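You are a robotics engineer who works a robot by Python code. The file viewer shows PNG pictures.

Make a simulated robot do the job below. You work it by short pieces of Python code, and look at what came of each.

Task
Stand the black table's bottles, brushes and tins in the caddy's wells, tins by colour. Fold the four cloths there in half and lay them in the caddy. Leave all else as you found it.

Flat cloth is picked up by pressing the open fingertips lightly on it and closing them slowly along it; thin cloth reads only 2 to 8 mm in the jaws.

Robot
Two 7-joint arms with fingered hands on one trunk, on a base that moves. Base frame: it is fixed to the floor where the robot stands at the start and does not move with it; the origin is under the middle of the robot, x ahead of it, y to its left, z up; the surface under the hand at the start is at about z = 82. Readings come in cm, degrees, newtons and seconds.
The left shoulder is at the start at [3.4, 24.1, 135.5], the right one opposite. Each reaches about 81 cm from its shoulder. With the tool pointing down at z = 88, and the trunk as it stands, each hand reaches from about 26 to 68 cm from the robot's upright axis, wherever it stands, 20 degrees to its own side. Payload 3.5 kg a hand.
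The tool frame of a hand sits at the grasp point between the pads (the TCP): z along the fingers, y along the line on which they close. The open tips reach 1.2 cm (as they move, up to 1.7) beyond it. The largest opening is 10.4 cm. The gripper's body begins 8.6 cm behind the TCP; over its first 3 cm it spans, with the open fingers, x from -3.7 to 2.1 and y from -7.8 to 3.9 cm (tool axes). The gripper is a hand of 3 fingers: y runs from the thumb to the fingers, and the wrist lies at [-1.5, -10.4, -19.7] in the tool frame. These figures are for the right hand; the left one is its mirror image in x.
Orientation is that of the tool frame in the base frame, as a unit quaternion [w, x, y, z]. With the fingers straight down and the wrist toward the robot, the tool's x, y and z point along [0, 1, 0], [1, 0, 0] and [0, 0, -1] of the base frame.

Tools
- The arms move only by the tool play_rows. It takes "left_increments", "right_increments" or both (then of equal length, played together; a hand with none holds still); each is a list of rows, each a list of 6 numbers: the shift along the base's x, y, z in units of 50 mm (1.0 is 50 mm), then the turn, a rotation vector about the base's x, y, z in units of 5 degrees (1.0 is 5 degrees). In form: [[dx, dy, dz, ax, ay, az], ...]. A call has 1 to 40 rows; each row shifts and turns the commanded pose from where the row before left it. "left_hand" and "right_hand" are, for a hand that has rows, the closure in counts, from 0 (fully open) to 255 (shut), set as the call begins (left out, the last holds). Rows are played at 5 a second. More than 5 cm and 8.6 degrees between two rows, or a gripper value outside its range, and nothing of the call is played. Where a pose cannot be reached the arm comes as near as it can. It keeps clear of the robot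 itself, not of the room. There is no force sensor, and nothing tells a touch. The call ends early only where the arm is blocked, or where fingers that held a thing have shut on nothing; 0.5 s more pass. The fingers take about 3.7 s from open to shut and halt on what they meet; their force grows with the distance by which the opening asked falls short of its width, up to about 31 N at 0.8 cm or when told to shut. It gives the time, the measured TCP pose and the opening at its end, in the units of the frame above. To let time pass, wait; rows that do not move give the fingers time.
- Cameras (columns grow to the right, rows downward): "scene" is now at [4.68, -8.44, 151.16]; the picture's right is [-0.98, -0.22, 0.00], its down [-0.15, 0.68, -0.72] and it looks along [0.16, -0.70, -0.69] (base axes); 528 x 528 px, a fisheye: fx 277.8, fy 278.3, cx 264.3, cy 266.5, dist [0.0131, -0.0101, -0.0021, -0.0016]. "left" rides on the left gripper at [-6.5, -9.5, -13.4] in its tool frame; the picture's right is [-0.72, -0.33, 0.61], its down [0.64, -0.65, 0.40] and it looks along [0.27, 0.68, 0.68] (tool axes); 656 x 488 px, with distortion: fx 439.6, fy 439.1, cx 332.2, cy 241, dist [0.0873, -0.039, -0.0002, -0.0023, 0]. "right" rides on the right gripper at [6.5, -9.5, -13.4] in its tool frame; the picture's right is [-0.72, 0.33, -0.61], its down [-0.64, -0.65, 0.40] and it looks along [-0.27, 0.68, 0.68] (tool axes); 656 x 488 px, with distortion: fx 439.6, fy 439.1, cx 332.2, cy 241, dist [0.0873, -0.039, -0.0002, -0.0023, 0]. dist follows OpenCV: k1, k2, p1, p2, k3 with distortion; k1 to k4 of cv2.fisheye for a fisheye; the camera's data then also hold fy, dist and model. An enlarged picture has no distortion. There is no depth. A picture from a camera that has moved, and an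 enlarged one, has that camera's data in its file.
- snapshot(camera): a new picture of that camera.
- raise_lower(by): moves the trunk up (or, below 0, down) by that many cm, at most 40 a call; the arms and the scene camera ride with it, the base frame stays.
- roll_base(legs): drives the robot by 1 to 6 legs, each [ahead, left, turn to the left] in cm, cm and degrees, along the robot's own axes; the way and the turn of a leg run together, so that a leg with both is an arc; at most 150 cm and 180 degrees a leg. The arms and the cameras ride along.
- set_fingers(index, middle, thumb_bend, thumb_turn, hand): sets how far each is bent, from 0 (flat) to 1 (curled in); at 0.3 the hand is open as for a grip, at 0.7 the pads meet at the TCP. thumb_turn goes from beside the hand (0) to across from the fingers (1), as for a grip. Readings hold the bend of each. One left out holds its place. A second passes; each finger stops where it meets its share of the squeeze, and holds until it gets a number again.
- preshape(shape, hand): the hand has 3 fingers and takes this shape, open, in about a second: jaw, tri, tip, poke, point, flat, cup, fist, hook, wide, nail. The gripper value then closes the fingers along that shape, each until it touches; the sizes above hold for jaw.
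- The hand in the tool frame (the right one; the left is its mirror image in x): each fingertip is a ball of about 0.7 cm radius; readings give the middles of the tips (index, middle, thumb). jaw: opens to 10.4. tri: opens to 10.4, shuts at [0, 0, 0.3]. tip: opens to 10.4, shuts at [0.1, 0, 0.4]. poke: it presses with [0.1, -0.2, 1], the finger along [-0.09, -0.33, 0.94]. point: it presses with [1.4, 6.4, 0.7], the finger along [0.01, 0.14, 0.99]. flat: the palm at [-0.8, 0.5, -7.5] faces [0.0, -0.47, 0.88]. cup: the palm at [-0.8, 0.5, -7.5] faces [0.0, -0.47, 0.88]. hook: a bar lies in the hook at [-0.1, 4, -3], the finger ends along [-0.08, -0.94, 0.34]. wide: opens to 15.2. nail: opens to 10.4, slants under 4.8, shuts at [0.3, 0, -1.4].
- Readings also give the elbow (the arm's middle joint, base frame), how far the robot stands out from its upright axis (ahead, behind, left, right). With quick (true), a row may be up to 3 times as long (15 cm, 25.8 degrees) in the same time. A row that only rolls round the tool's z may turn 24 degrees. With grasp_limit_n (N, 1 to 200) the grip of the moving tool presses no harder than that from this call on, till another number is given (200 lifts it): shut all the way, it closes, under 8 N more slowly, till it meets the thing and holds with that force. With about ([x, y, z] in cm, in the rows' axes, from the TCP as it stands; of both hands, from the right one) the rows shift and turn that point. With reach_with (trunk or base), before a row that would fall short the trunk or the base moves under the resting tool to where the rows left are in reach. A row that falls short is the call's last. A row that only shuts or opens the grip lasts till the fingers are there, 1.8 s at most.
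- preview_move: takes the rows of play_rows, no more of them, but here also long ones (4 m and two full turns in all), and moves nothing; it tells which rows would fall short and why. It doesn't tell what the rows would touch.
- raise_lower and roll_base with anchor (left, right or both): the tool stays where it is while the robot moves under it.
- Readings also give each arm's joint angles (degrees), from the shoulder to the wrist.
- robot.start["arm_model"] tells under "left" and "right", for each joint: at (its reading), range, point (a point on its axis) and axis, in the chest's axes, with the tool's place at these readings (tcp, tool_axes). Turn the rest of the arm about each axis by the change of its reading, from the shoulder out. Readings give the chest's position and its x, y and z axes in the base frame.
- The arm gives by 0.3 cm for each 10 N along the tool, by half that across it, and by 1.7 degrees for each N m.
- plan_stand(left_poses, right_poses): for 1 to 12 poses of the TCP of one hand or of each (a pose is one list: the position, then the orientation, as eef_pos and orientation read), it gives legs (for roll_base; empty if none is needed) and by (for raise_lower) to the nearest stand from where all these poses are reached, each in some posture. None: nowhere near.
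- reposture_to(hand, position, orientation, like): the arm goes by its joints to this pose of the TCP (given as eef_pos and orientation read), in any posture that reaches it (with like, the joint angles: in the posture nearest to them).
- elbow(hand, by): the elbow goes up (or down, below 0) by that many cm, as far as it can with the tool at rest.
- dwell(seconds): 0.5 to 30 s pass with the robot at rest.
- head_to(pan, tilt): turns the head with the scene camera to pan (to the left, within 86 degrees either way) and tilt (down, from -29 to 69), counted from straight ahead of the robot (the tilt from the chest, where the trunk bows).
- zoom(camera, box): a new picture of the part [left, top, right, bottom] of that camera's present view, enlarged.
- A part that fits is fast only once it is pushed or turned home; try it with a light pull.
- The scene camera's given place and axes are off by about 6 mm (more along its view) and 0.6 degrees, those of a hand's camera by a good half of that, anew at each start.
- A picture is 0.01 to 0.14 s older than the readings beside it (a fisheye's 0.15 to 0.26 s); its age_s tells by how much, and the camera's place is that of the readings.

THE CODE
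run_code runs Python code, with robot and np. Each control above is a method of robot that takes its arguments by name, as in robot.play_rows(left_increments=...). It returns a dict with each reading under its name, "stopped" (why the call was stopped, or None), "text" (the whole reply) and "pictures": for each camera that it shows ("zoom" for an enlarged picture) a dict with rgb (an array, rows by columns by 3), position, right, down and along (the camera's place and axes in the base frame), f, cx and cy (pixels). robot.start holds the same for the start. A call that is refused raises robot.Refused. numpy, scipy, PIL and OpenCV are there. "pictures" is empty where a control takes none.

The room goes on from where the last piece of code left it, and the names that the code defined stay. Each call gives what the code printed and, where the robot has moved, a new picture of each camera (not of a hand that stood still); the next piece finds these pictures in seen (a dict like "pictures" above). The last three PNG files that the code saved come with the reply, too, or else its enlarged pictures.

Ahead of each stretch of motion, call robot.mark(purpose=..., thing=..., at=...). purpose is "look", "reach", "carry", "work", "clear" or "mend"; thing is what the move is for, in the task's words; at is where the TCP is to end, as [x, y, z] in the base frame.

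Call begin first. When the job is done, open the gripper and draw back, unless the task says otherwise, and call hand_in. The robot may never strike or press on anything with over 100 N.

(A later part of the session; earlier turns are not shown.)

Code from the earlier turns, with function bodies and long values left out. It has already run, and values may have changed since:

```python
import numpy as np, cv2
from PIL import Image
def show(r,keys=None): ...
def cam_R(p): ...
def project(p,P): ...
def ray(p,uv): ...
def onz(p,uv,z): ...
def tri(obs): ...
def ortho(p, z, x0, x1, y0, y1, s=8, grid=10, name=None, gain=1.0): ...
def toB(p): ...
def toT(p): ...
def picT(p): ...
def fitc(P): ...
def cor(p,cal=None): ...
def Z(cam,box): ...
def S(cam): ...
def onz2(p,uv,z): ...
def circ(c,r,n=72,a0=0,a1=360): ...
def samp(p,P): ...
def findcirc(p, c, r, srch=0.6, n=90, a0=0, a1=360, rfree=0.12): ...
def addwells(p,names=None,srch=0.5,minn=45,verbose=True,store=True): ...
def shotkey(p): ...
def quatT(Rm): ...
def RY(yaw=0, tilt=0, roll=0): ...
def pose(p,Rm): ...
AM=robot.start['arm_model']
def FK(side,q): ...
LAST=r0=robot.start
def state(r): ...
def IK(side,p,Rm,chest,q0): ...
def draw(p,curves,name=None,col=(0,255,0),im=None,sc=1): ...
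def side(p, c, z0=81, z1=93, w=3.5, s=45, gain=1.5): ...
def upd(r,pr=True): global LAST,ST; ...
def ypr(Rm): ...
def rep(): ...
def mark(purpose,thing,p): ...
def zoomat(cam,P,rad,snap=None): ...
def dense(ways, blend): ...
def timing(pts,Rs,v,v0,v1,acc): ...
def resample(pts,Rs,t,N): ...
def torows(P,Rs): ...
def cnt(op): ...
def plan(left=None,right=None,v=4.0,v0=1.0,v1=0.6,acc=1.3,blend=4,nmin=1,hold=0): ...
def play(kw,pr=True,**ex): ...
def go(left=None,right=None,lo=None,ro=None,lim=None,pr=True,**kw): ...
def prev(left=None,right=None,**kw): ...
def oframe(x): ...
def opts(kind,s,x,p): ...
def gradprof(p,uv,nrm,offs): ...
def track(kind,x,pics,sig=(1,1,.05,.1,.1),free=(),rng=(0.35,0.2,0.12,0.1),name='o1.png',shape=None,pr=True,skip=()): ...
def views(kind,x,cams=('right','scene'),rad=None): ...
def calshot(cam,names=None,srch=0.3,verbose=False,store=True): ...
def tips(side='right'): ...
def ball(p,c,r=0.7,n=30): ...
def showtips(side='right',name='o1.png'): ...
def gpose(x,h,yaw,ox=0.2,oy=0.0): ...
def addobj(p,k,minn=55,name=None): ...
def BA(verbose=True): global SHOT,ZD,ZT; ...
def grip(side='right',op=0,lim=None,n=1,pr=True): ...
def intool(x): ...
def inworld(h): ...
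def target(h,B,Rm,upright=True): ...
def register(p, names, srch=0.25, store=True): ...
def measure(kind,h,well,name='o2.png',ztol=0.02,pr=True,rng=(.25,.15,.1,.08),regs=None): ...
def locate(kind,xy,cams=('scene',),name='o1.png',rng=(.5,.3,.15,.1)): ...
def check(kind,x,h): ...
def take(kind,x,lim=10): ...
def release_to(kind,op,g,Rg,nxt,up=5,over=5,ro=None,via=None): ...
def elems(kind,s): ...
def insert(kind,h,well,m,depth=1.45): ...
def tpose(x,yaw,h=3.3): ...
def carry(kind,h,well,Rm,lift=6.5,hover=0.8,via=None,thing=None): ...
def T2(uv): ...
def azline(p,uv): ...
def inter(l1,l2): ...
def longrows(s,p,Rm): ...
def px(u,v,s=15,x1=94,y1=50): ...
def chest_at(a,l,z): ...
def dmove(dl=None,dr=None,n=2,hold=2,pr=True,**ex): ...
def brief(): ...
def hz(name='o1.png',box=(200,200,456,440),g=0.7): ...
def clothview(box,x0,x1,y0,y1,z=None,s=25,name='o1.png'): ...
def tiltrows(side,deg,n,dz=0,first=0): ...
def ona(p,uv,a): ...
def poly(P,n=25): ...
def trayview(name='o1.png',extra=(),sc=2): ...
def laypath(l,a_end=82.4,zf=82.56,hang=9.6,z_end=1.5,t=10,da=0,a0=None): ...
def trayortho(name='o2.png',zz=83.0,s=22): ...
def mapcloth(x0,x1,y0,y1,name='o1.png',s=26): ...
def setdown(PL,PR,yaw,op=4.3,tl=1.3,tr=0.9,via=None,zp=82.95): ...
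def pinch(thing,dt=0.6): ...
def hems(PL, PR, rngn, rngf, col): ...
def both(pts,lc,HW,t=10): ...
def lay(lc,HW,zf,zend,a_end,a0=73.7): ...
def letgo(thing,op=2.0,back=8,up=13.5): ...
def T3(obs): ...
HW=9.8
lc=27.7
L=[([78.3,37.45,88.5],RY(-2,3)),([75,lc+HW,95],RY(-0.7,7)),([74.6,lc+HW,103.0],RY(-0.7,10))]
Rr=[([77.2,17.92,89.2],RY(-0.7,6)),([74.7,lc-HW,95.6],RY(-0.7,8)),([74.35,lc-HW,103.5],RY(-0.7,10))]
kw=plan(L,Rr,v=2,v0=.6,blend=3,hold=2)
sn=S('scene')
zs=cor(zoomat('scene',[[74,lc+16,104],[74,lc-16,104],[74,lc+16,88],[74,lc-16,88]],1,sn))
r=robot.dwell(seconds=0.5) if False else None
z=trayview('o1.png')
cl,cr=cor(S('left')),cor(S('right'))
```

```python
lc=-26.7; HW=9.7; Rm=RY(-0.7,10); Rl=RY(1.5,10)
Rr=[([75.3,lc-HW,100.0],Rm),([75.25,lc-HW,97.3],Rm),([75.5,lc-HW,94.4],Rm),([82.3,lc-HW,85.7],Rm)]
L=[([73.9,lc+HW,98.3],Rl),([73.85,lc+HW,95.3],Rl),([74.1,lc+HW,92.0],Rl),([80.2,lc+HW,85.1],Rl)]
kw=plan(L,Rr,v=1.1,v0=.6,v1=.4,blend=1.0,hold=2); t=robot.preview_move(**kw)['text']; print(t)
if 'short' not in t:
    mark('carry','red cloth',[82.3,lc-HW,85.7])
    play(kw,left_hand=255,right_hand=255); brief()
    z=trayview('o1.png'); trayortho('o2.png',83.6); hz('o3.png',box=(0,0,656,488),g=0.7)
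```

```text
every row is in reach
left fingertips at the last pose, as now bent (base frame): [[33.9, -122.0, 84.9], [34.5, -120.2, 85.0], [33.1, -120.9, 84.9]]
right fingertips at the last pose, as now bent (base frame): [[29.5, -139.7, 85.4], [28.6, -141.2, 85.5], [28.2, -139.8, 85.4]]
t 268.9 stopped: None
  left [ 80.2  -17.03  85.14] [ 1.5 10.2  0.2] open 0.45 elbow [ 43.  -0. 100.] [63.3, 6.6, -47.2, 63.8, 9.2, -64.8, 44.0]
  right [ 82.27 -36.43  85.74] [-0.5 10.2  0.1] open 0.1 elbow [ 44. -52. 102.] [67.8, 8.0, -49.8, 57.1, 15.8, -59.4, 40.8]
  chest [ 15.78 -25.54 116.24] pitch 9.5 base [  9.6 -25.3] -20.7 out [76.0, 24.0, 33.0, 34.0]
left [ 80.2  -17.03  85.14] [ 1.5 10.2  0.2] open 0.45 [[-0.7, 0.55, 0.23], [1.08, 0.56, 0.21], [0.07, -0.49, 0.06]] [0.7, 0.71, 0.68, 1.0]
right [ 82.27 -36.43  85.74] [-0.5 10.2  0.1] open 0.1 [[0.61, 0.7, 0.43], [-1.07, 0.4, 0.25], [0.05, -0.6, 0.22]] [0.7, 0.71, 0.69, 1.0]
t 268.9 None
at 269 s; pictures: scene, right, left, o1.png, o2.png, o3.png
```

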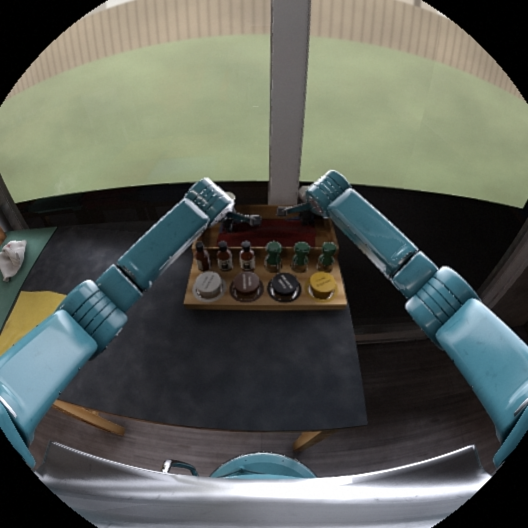

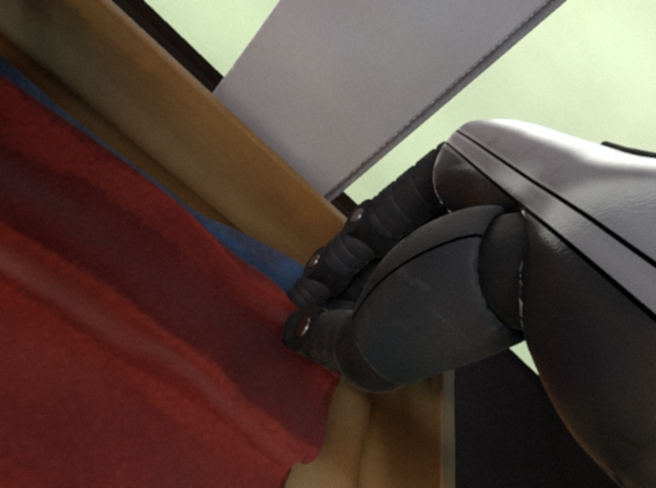

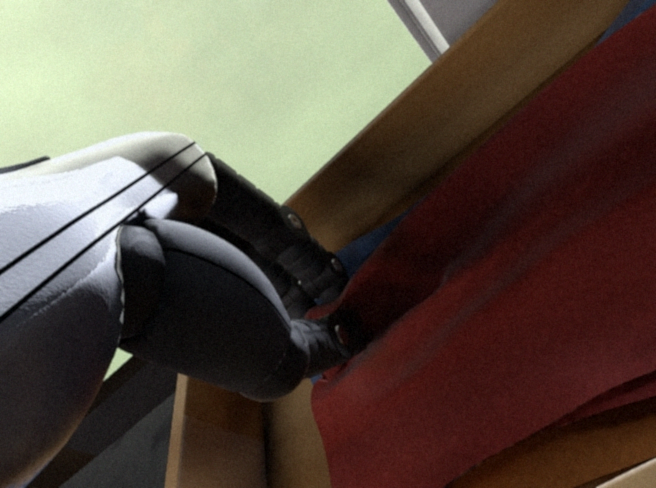

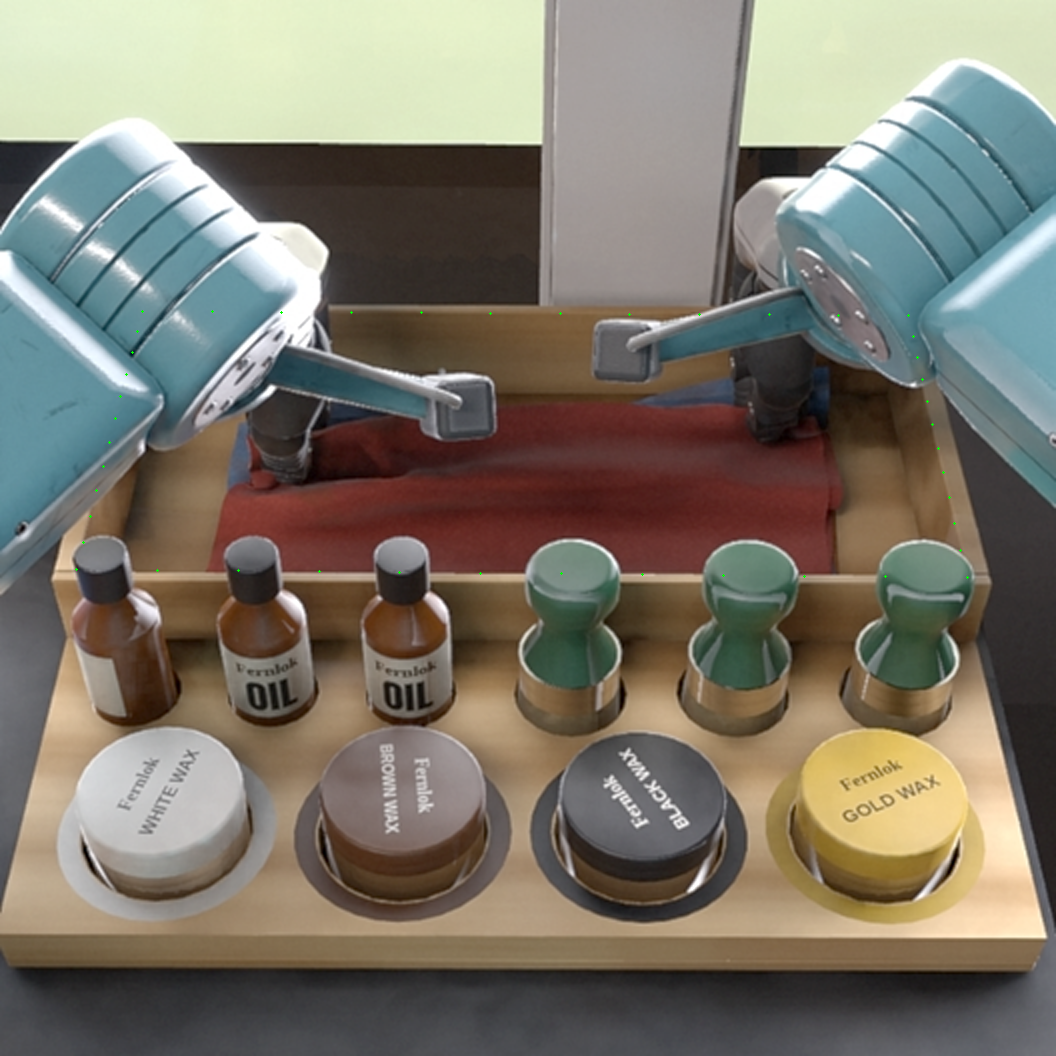

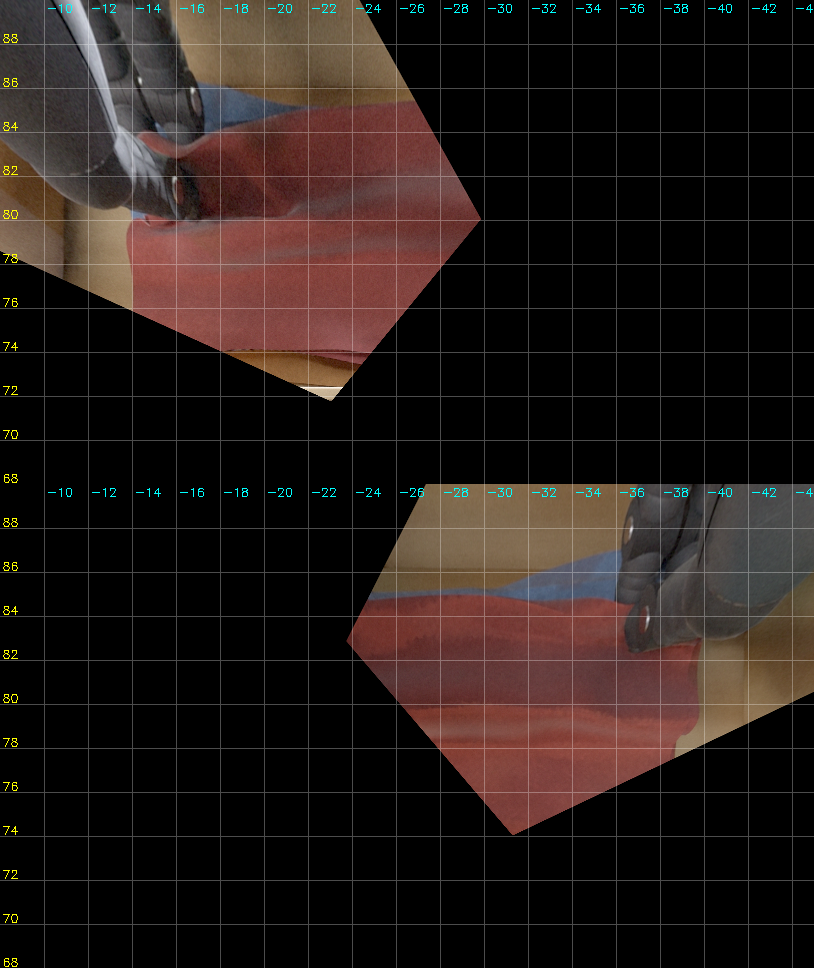

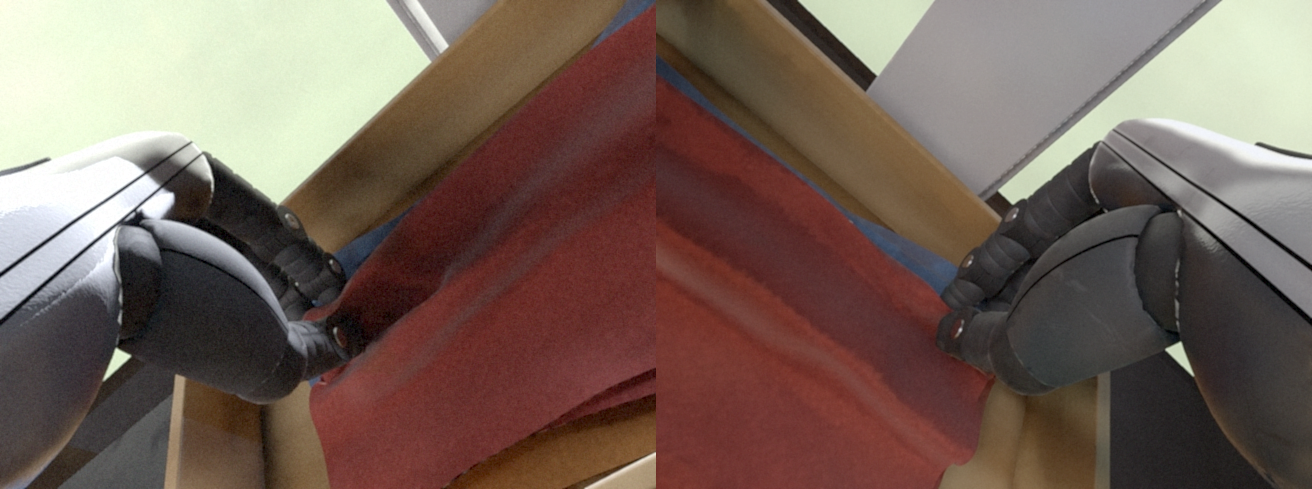

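```python
mark('work','red cloth',[83.4,lc-HW,86.1])
go([[82.0,lc+HW,85.7]],[[83.4,lc-HW,86.1]],v=.5,v0=.4,v1=.3,hold=2,pr=False); brief()
z=trayview('o1.png'); hz('o3.png',box=(0,0,656,488),g=0.7)
```

```text
left [ 82.02 -17.01  85.61] [ 1.6 10.2  0.2] open 0.45 [[-0.7, 0.55, 0.23], [1.08, 0.56, 0.21], [0.07, -0.49, 0.06]] [0.7, 0.71, 0.68, 1.0]
right [ 83.43 -36.37  86.11] [-0.6 10.2  0.1] open 0.1 [[0.61, 0.7, 0.43], [-1.07, 0.4, 0.25], [0.05, -0.6, 0.22]] [0.7, 0.71, 0.69, 1.0]
t 270.2 None
at 270 s; pictures: scene, right, left, o1.png, o3.png
```

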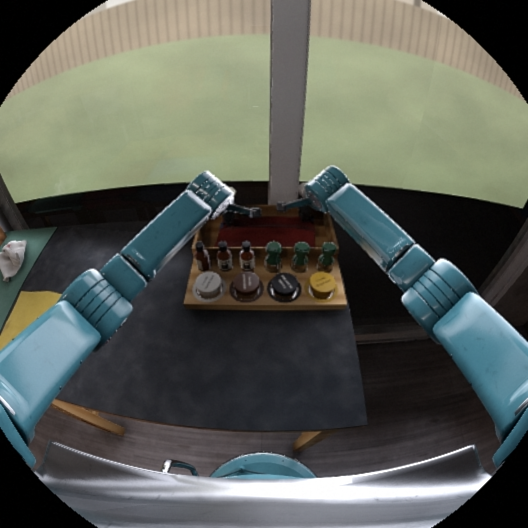

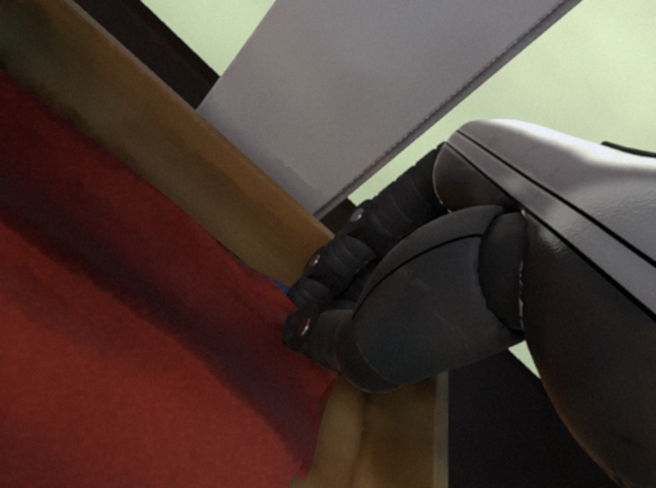

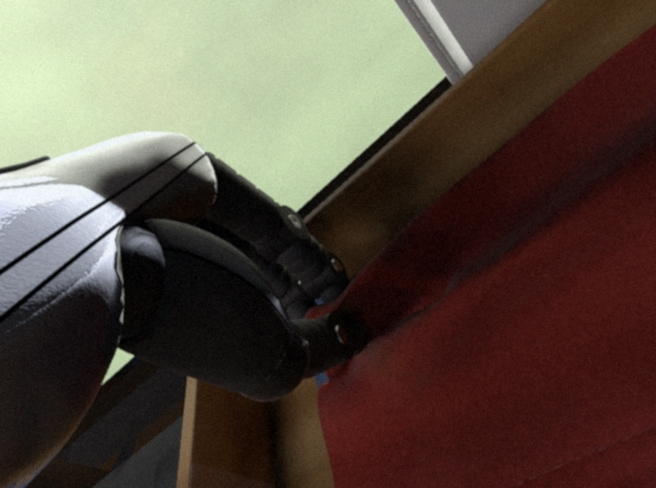

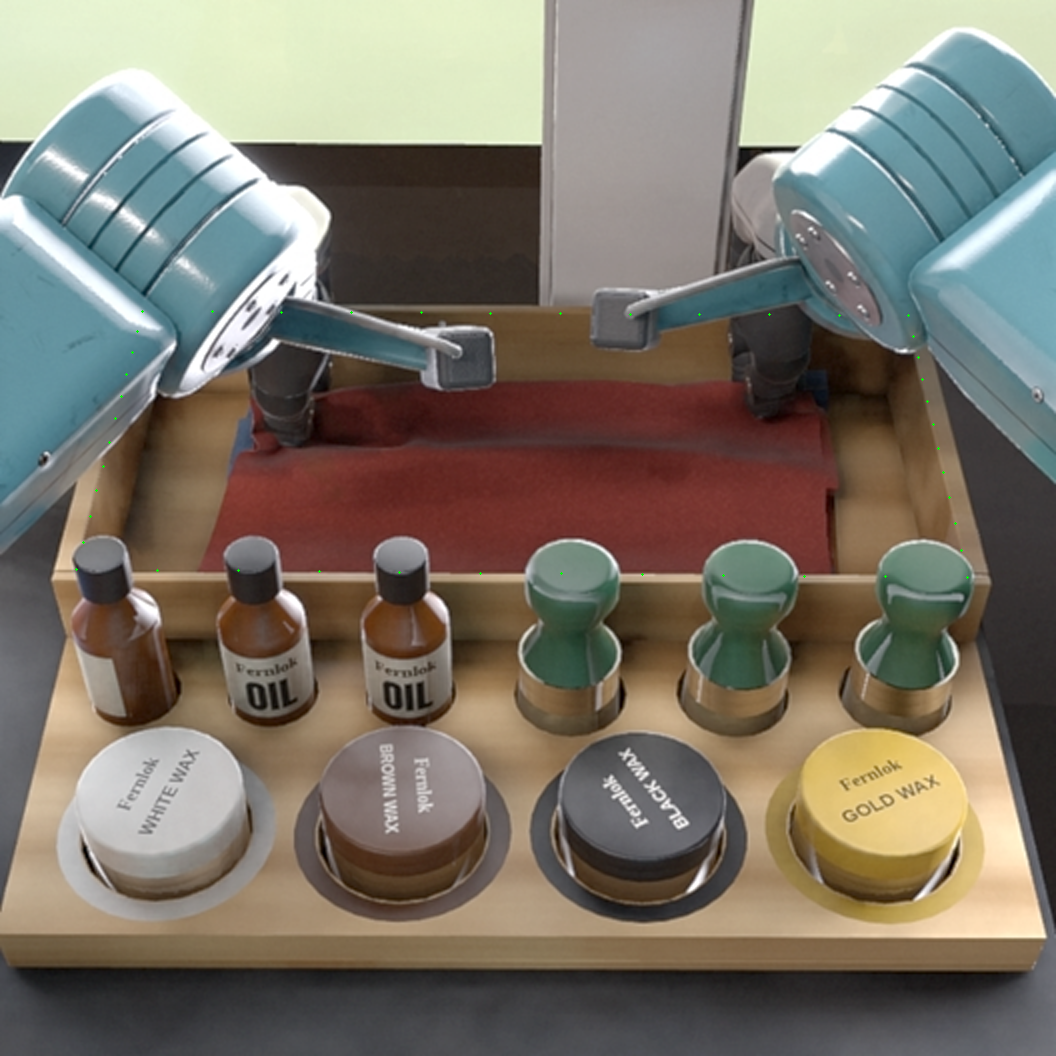

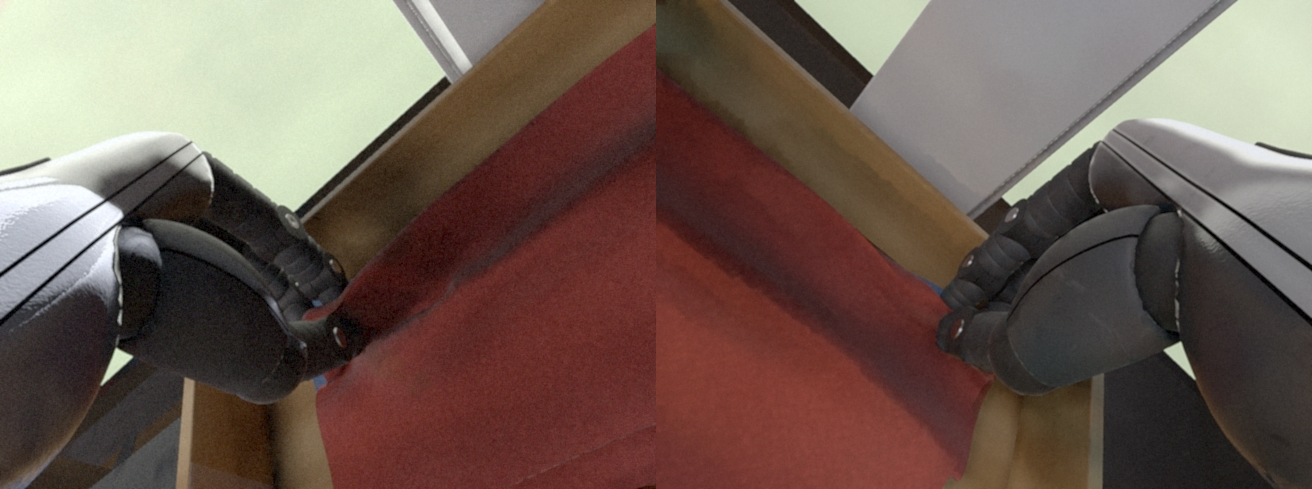

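```python
pl,pr_=ST['left'][0],ST['right'][0]
mark('clear','red cloth',pr_+[-9,0,13.5])
play({'left_increments':[[0.]*6],'right_increments':[[0.]*6]},pr=False,left_hand=cnt(3.0),right_hand=cnt(1.9)); brief()
hz('o3.png',box=(120,140,460,470),g=0.5)
go([pl+[0.1,0,5],(np.array([73.5,pl[1],99.5]),RY(-0.7,2))],[pr_+[-0.2,0,5],(np.array([73.5,pr_[1],99.5]),RY(-0.7,2))],v=3,v0=.7,blend=2.5,hold=1)
z=trayview('o1.png'); trayortho('o2.png',84.0)
```

```text
left [ 82.02 -16.99  85.59] [ 1.6 10.2  0.2] open 2.94 [[-0.53, 2.19, 0.45], [1.03, 2.25, 0.49], [0.01, -2.35, 0.31]] [0.58, 0.58, 0.58, 1.0]
right [ 83.41 -36.39  86.08] [-0.6 10.2  0.1] open 1.78 [[0.64, 1.67, 0.43], [-1.04, 1.75, 0.43], [-0.11, -1.79, 0.29]] [0.62, 0.62, 0.63, 1.0]
t 271.4 None
t 273.9 stopped: None
  left [ 73.52 -16.9   99.48] [-0.7  2.1 -0. ] open 2.94 elbow [ 46.   3. 105.] [74.8, 12.6, -45.8, 85.1, 27.3, -95.2, 42.6]
  right [ 73.51 -36.42  99.51] [-0.6  2.  -0.3] open 1.78 elbow [ 45. -55. 105.] [74.7, 14.5, -45.3, 85.9, 28.0, -95.4, 42.1]
  chest [ 15.8  -25.55 116.27] pitch 9.5 base [  9.6 -25.3] -20.7 out [70.0, 24.0, 36.0, 37.0]
at 274 s; pictures: scene, right, left, o3.png, o1.png, o2.png
```

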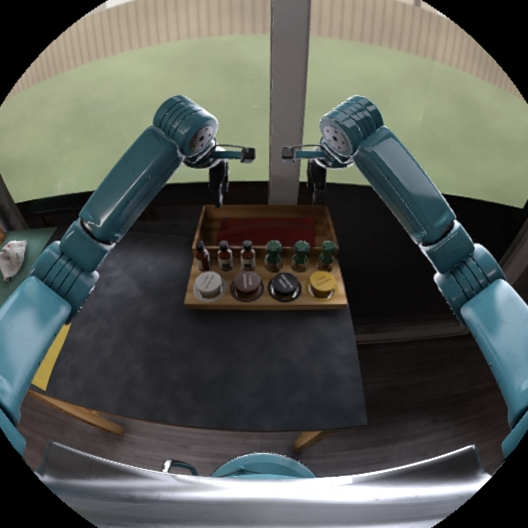

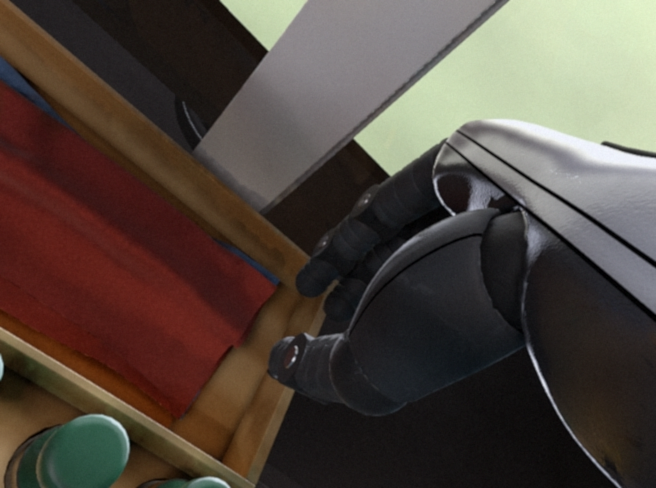

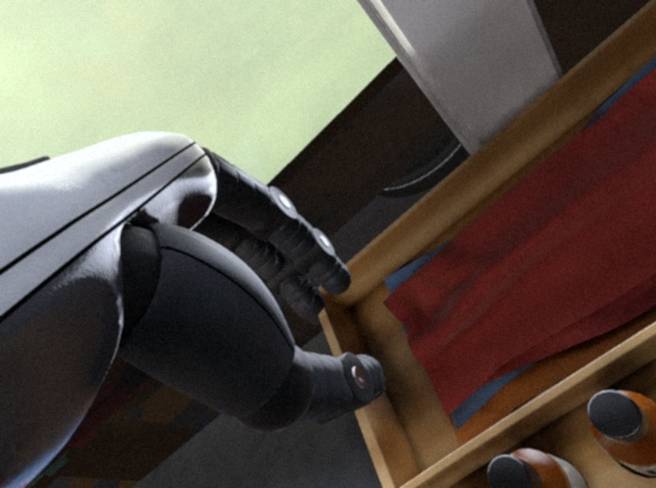

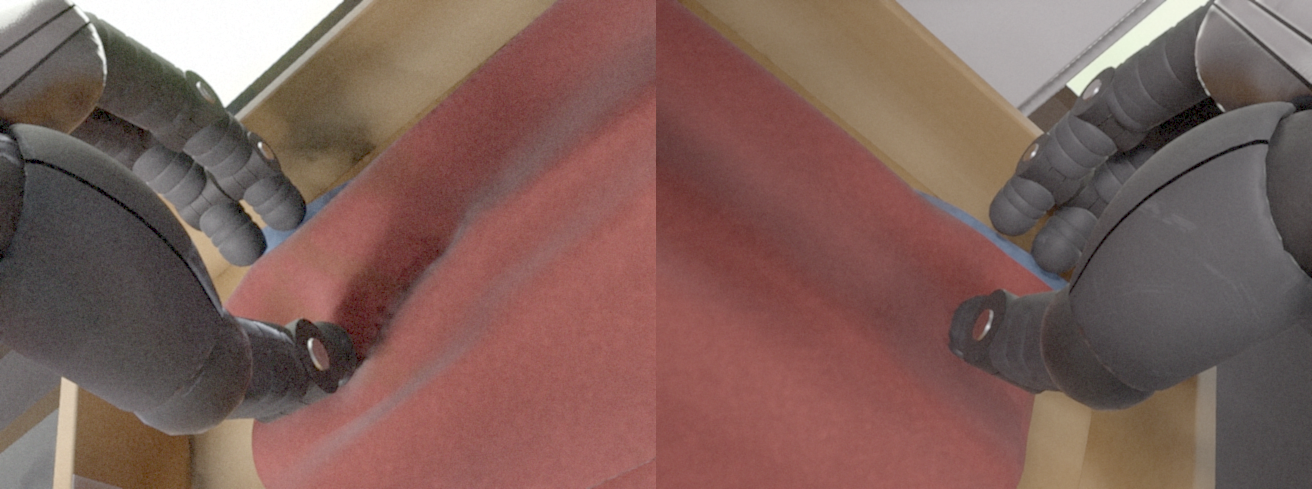

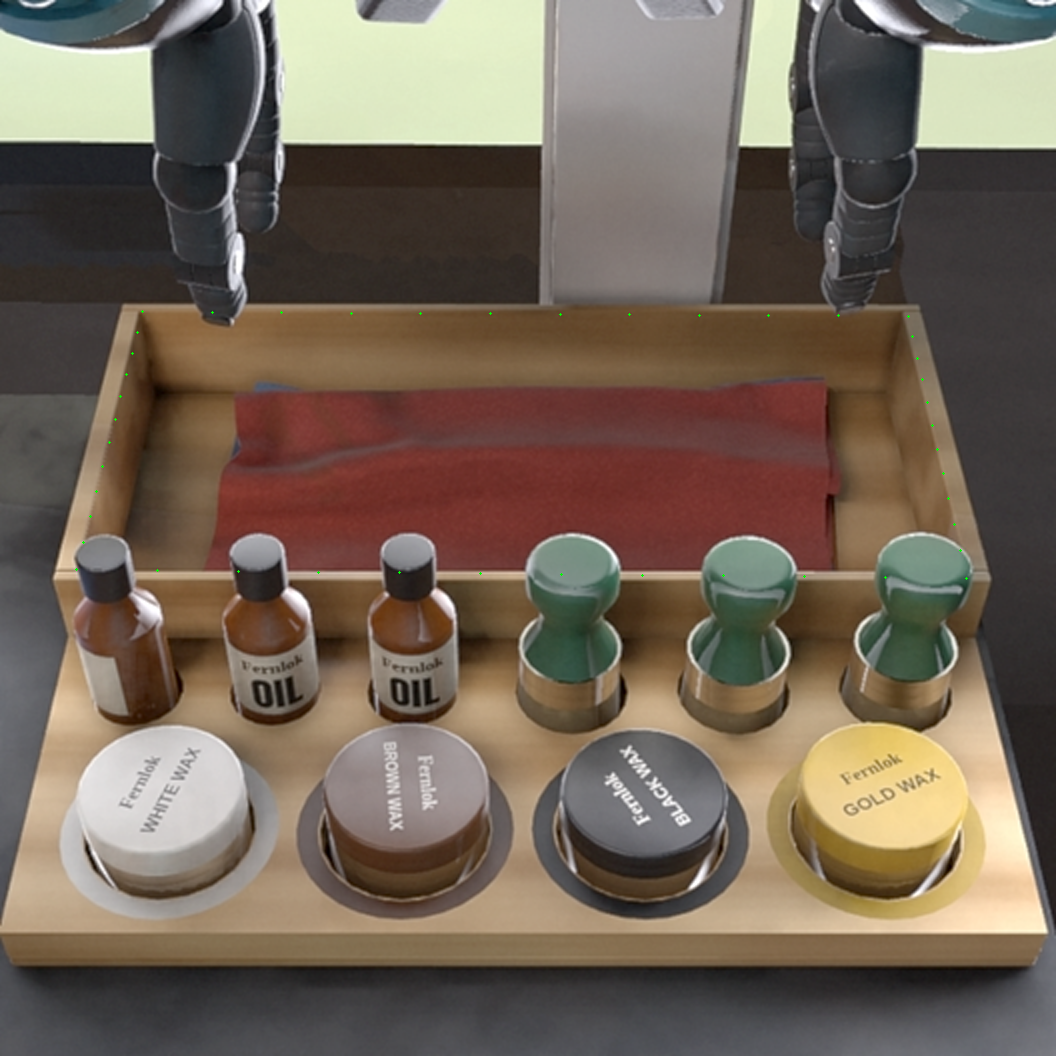

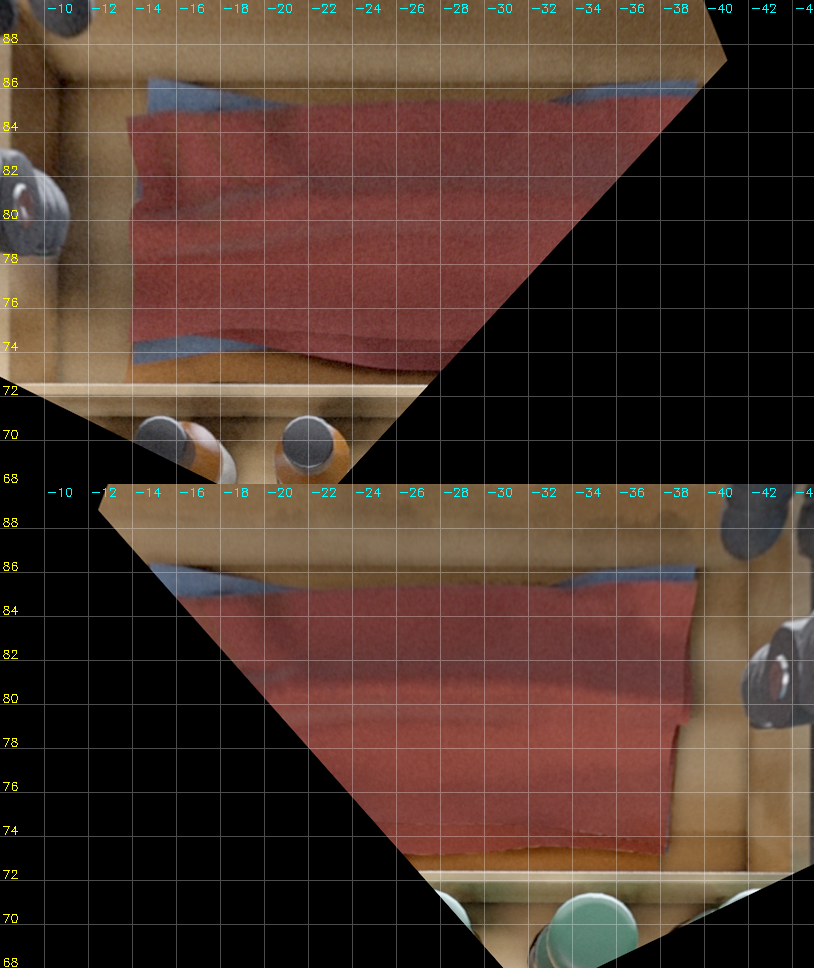

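```python
p0=picT(robot.start['pictures']['scene']); p0['cam']='scene'
th=np.linspace(0,2*np.pi,60)
C=[np.c_[a+25*np.cos(th),l+25*np.sin(th),0*th] for a,l in ((-5,30),(-10,30),(10,-25))]
draw(cor(p0),C,'o1.png',sc=2)
```

```text
at 274 s; pictures: o1.png
```

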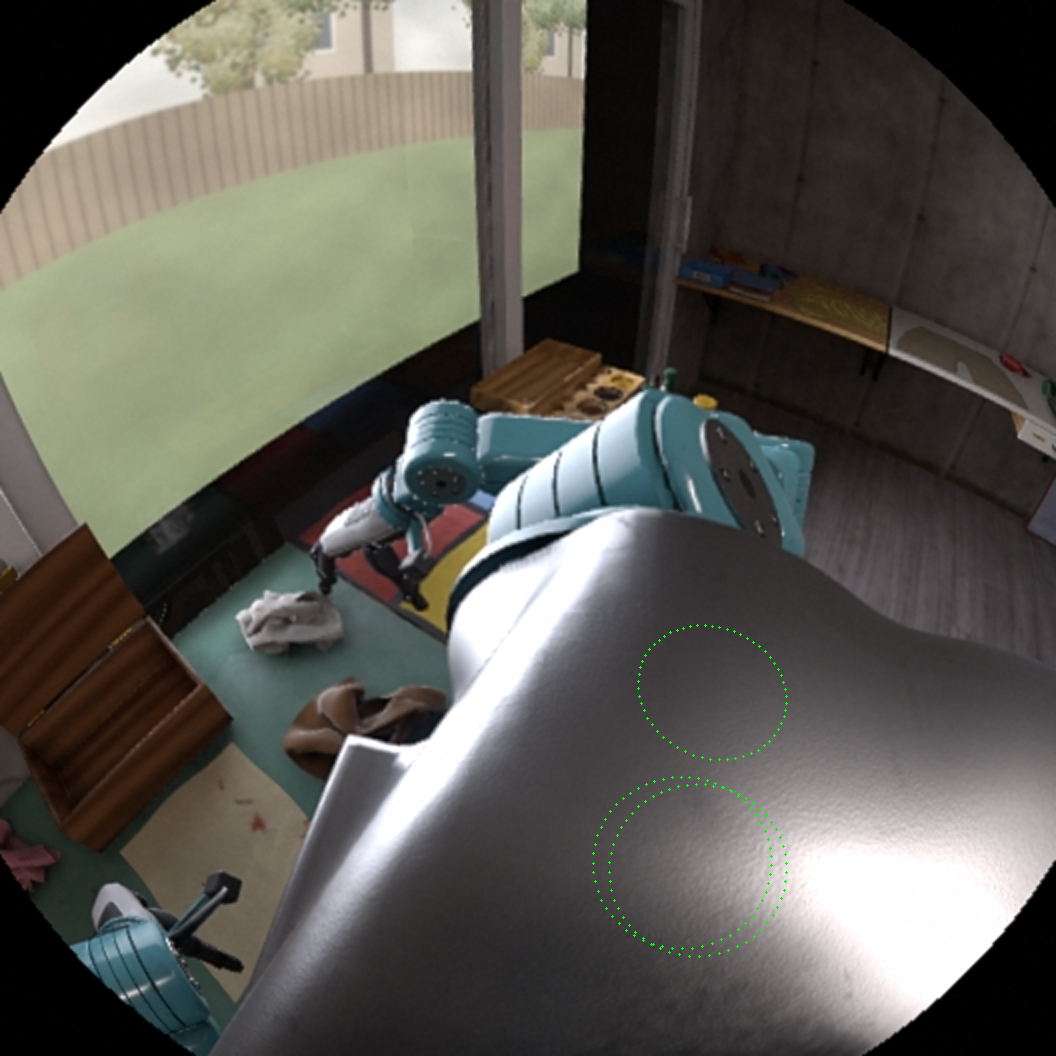

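```python
print(AM['left']['range'],AM['right']['range'])
qL=np.array(LAST['left_joint angles'],float); qR=np.array(LAST['right_joint angles'],float)
for ba in (10,4,0,-4,-8,-12):
    ch=(np.array([ba+6.0,30,116.25]),ST['chest'][1])
    for s,l,q in (('left',42.3,qL),('right',22.7,qR)):
        out=[]
        for z_,t in ((99,2),(90,0.5),(83,0.3)):
            qq,e,el=IK(s,[48.2,l,z_],RY(-1.5,t),ch,q); out.append((np.round(qq).astype(int).tolist(),round(e,2),np.round(el).astype(int).tolist()))
        print(ba,s,out[0],out[2])
sn=S('scene'); zz=Z('scene',[330,150,528,350]); Image.fromarray((255*(zz['rgb']/255.)**0.4).astype(np.uint8)).save('o1.png')
zz=Z('scene',[0,150,200,350]); Image.fromarray((255*(zz['rgb']/255.)**0.4).astype(np.uint8)).save('o2.png')
```

```text
[[-66.0, 170.0], [-23.0, 147.0], [-147.0, 147.0], [2.0, 144.0], [-164.0, 164.0], [-115.0, 115.0], [-172.0, 172.0]] [[-66.0, 170.0], [-23.0, 147.0], [-147.0, 147.0], [2.0, 144.0], [-164.0, 164.0], [-115.0, 115.0], [-172.0, 172.0]]
10 left ([89, 35, -71, 141, 58, -112, 92], 2.25, [[18, 47, 116], [18, 54, 116], [25, 59, 115], [44, 69, 112], [45, 60, 114], [40, 43, 119], [43, 43, 115]]) ([36, 36, -60, 139, 8, -102, 66], 0.0, [[18, 47, 116], [18, 54, 116], [21, 59, 109], [31, 70, 93], [35, 61, 95], [38, 44, 103], [41, 44, 98]])
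10 right ([96, 26, -81, 141, 57, -112, 107], 0.04, [[18, 13, 116], [18, 6, 116], [26, 2, 115], [46, -5, 115], [45, 5, 116], [37, 22, 118], [41, 21, 114]]) ([40, 24, -66, 133, 3, -109, 70], 0.0, [[18, 13, 116], [18, 6, 116], [22, 2, 109], [33, -4, 92], [36, 5, 94], [38, 21, 103], [41, 21, 98]])
4 left ([74, 35, -58, 136, 45, -112, 75], 0.0, [[12, 47, 116], [12, 54, 116], [19, 59, 113], [36, 69, 106], [39, 61, 110], [37, 44, 118], [41, 44, 114]]) ([40, 33, -55, 128, 13, -96, 61], 0.0, [[12, 47, 116], [12, 54, 116], [16, 59, 109], [27, 69, 94], [32, 61, 96], [38, 44, 103], [41, 44, 98]])
4 right ([85, 26, -71, 130, 47, -112, 88], 0.0, [[12, 13, 116], [12, 6, 116], [20, 2, 114], [39, -5, 110], [41, 4, 112], [37, 21, 118], [40, 21, 114]]) ([44, 23, -61, 123, 8, -102, 65], 0.0, [[12, 13, 116], [12, 6, 116], [17, 2, 109], [29, -3, 93], [33, 5, 95], [38, 21, 103], [41, 21, 98]])
0 left ([68, 30, -49, 128, 38, -112, 63], 0.0, [[8, 47, 116], [8, 54, 116], [15, 59, 112], [32, 67, 103], [36, 60, 108], [37, 44, 118], [41, 44, 114]]) ([44, 31, -53, 120, 16, -92, 57], 0.0, [[8, 47, 116], [8, 54, 116], [12, 59, 110], [25, 68, 95], [30, 60, 96], [38, 44, 103], [41, 44, 98]])
0 right ([78, 23, -62, 122, 39, -112, 75], 0.0, [[8, 13, 116], [8, 6, 116], [16, 2, 113], [35, -4, 106], [38, 5, 110], [37, 21, 118], [40, 21, 114]]) ([47, 21, -58, 115, 11, -97, 62], 0.0, [[8, 13, 116], [8, 6, 116], [13, 3, 109], [27, -3, 94], [32, 5, 95], [38, 21, 103], [41, 21, 98]])
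-4 left ([64, 24, -42, 119, 31, -111, 51], 0.0, [[4, 47, 116], [4, 54, 116], [11, 58, 111], [28, 64, 101], [33, 58, 106], [37, 44, 118], [41, 44, 114]]) ([47, 28, -52, 111, 18, -88, 54], 0.0, [[4, 47, 116], [4, 54, 116], [9, 58, 110], [22, 66, 95], [29, 60, 96], [38, 44, 103], [41, 44, 98]])
-4 right ([70, 17, -52, 113, 29, -112, 61], 0.0, [[4, 13, 116], [4, 6, 116], [11, 3, 112], [30, -1, 103], [34, 6, 107], [37, 21, 118], [40, 21, 114]]) ([50, 19, -56, 106, 13, -93, 59], 0.0, [[4, 13, 116], [4, 6, 116], [9, 3, 109], [24, -2, 95], [30, 5, 96], [38, 21, 103], [41, 21, 98]])
-8 left ([67, 23, -43, 109, 30, -105, 47], 0.0, [[0, 47, 116], [0, 54, 116], [7, 57, 111], [25, 64, 102], [31, 58, 107], [37, 44, 118], [41, 44, 114]]) ([51, 25, -51, 102, 20, -84, 50], 0.0, [[0, 47, 116], [0, 54, 116], [6, 58, 110], [20, 65, 96], [27, 59, 97], [38, 44, 103], [41, 44, 98]])
-8 right ([70, 14, -48, 104, 25, -108, 53], 0.0, [[0, 13, 116], [0, 6, 116], [7, 4, 112], [27, 1, 103], [32, 7, 107], [37, 21, 118], [40, 21, 114]]) ([54, 17, -55, 97, 15, -88, 55], 0.0, [[0, 13, 116], [0, 6, 116], [6, 3, 110], [22, -1, 96], [28, 6, 97], [38, 21, 103], [41, 21, 98]])
-12 left ([70, 20, -43, 98, 30, -99, 43], 0.0, [[-4, 47, 116], [-4, 54, 116], [3, 57, 112], [22, 63, 103], [29, 57, 107], [37, 44, 118], [41, 44, 114]]) ([55, 22, -50, 91, 21, -79, 46], 0.0, [[-4, 47, 116], [-4, 54, 116], [2, 57, 110], [18, 63, 97], [26, 58, 98], [38, 44, 103], [41, 44, 98]])
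-12 right ([72, 12, -47, 93, 25, -101, 49], 0.0, [[-4, 13, 116], [-4, 6, 116], [4, 4, 112], [23, 2, 104], [29, 8, 108], [37, 21, 118], [40, 21, 114]]) ([58, 13, -54, 86, 16, -82, 52], 0.0, [[-4, 13, 116], [-4, 6, 116], [2, 4, 110], [19, 1, 97], [26, 7, 98], [38, 21, 103], [41, 21, 98]])
at 274 s; pictures: o1.png, o2.png
```

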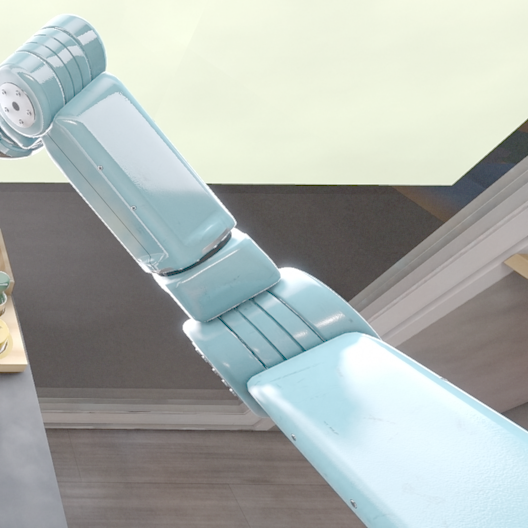

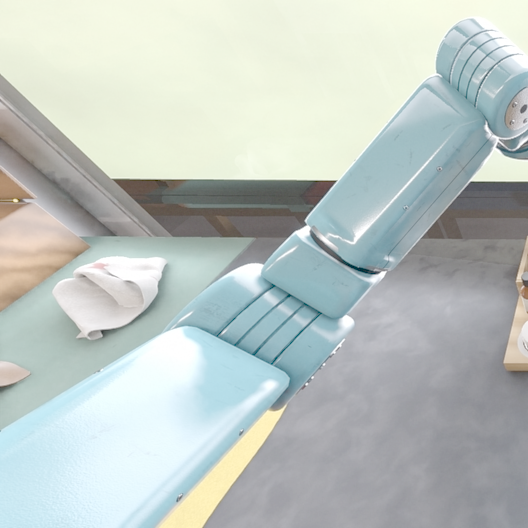

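```python
ims=[]
for c in ('left','scene'):
    p=cor(S(c)); g=dict(p); g['rgb']=(255*(p['rgb']/255.)**0.5).astype(np.uint8)
    ims.append(ortho(g,0,120,260,-70,90,s=5,grid=20,gain=1.0))
Image.fromarray(np.hstack(ims)).save('o1.png')
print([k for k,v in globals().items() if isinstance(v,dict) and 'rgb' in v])
```

```text
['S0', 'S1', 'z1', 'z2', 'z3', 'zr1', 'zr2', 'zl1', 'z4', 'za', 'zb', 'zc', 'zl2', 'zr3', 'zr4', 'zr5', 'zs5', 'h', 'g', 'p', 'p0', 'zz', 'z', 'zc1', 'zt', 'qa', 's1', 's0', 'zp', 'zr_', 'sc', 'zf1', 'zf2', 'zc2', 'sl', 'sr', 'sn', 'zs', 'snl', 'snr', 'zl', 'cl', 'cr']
at 274 s; pictures: o1.png
```

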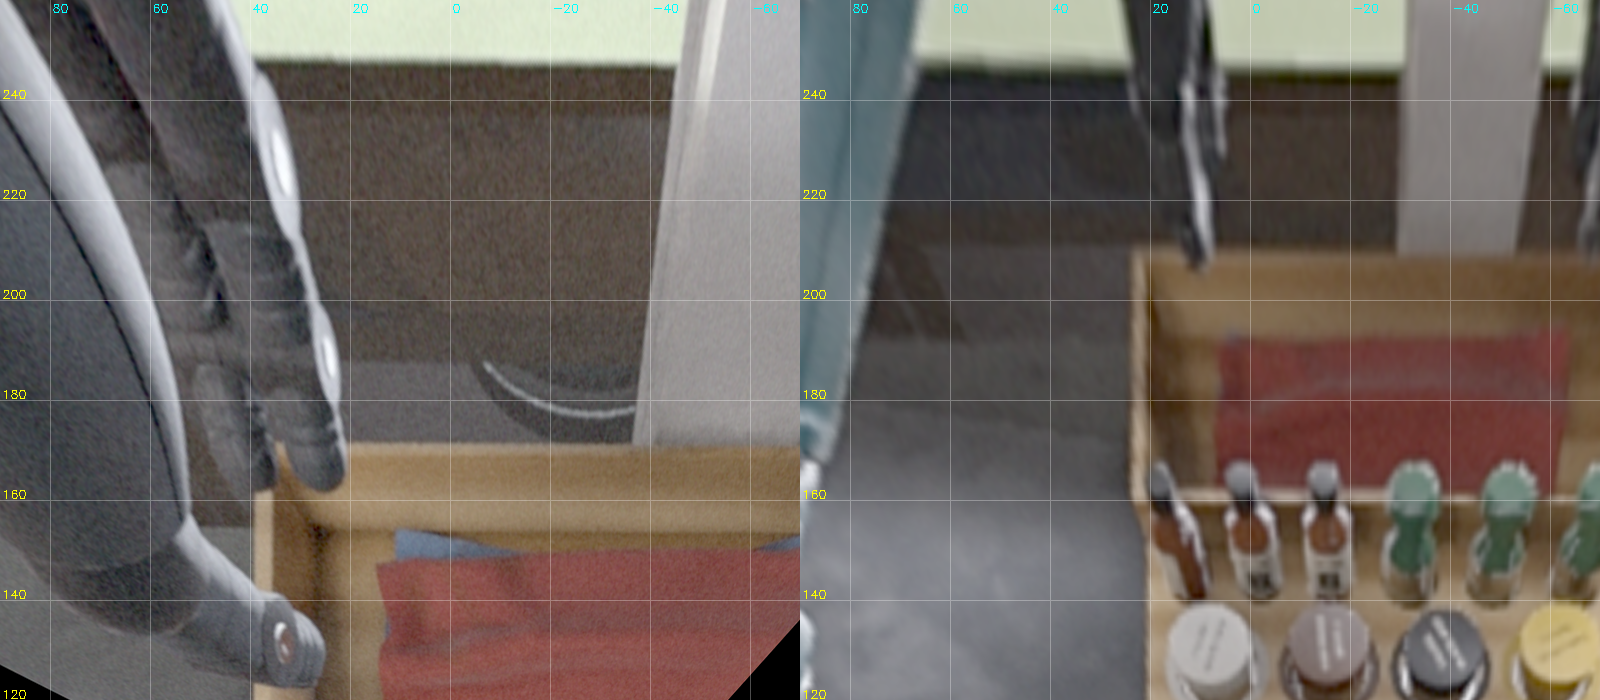

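```python
mark('reach','yellow cloth',[65,21,99.5])
r=robot.roll_base(legs=[[-8.6,58.3,0]]); upd(r); print(r['text'][:300])
mapcloth(31,65,15,49,s=28)
```

```text
t 277.5 stopped: None
  left [65.55 42.15 99.51] [-0.7  2.1 -0. ] open 2.94 elbow [ 38.  62. 105.] [74.9, 12.5, -45.7, 85.1, 27.3, -95.2, 42.6]
  right [65.57 22.68 99.51] [-0.6  2.  -0.3] open 1.78 elbow [ 37.   4. 105.] [74.7, 14.5, -45.3, 85.8, 28.0, -95.3, 42.1]
  chest [  7.83  33.55 116.27] pitch 9.5 base [ 1.9 33.5] -20.6 out [70.0, 24.0, 36.0, 37.0]
t: 277.5
left_eef_pos: [40.5, -60.56, 99.51]
left_orientation: [0.015, 0.825, 0.565, 0.01]
left_opening: 2.94
left_shape: jaw
left_bend: [0.58, 0.58, 0.58, 1.0]
left_fingertips: [[-0.53, 2.19, 0.45], [1.03, 2.25, 0.49], [0.01, -2.35, 0.31]]
left_joint angles: [74.9, 12.5, -45.7, 85.1, 27.3, -95.2, 4
at 277 s; pictures: scene, right, left, o1.png
```

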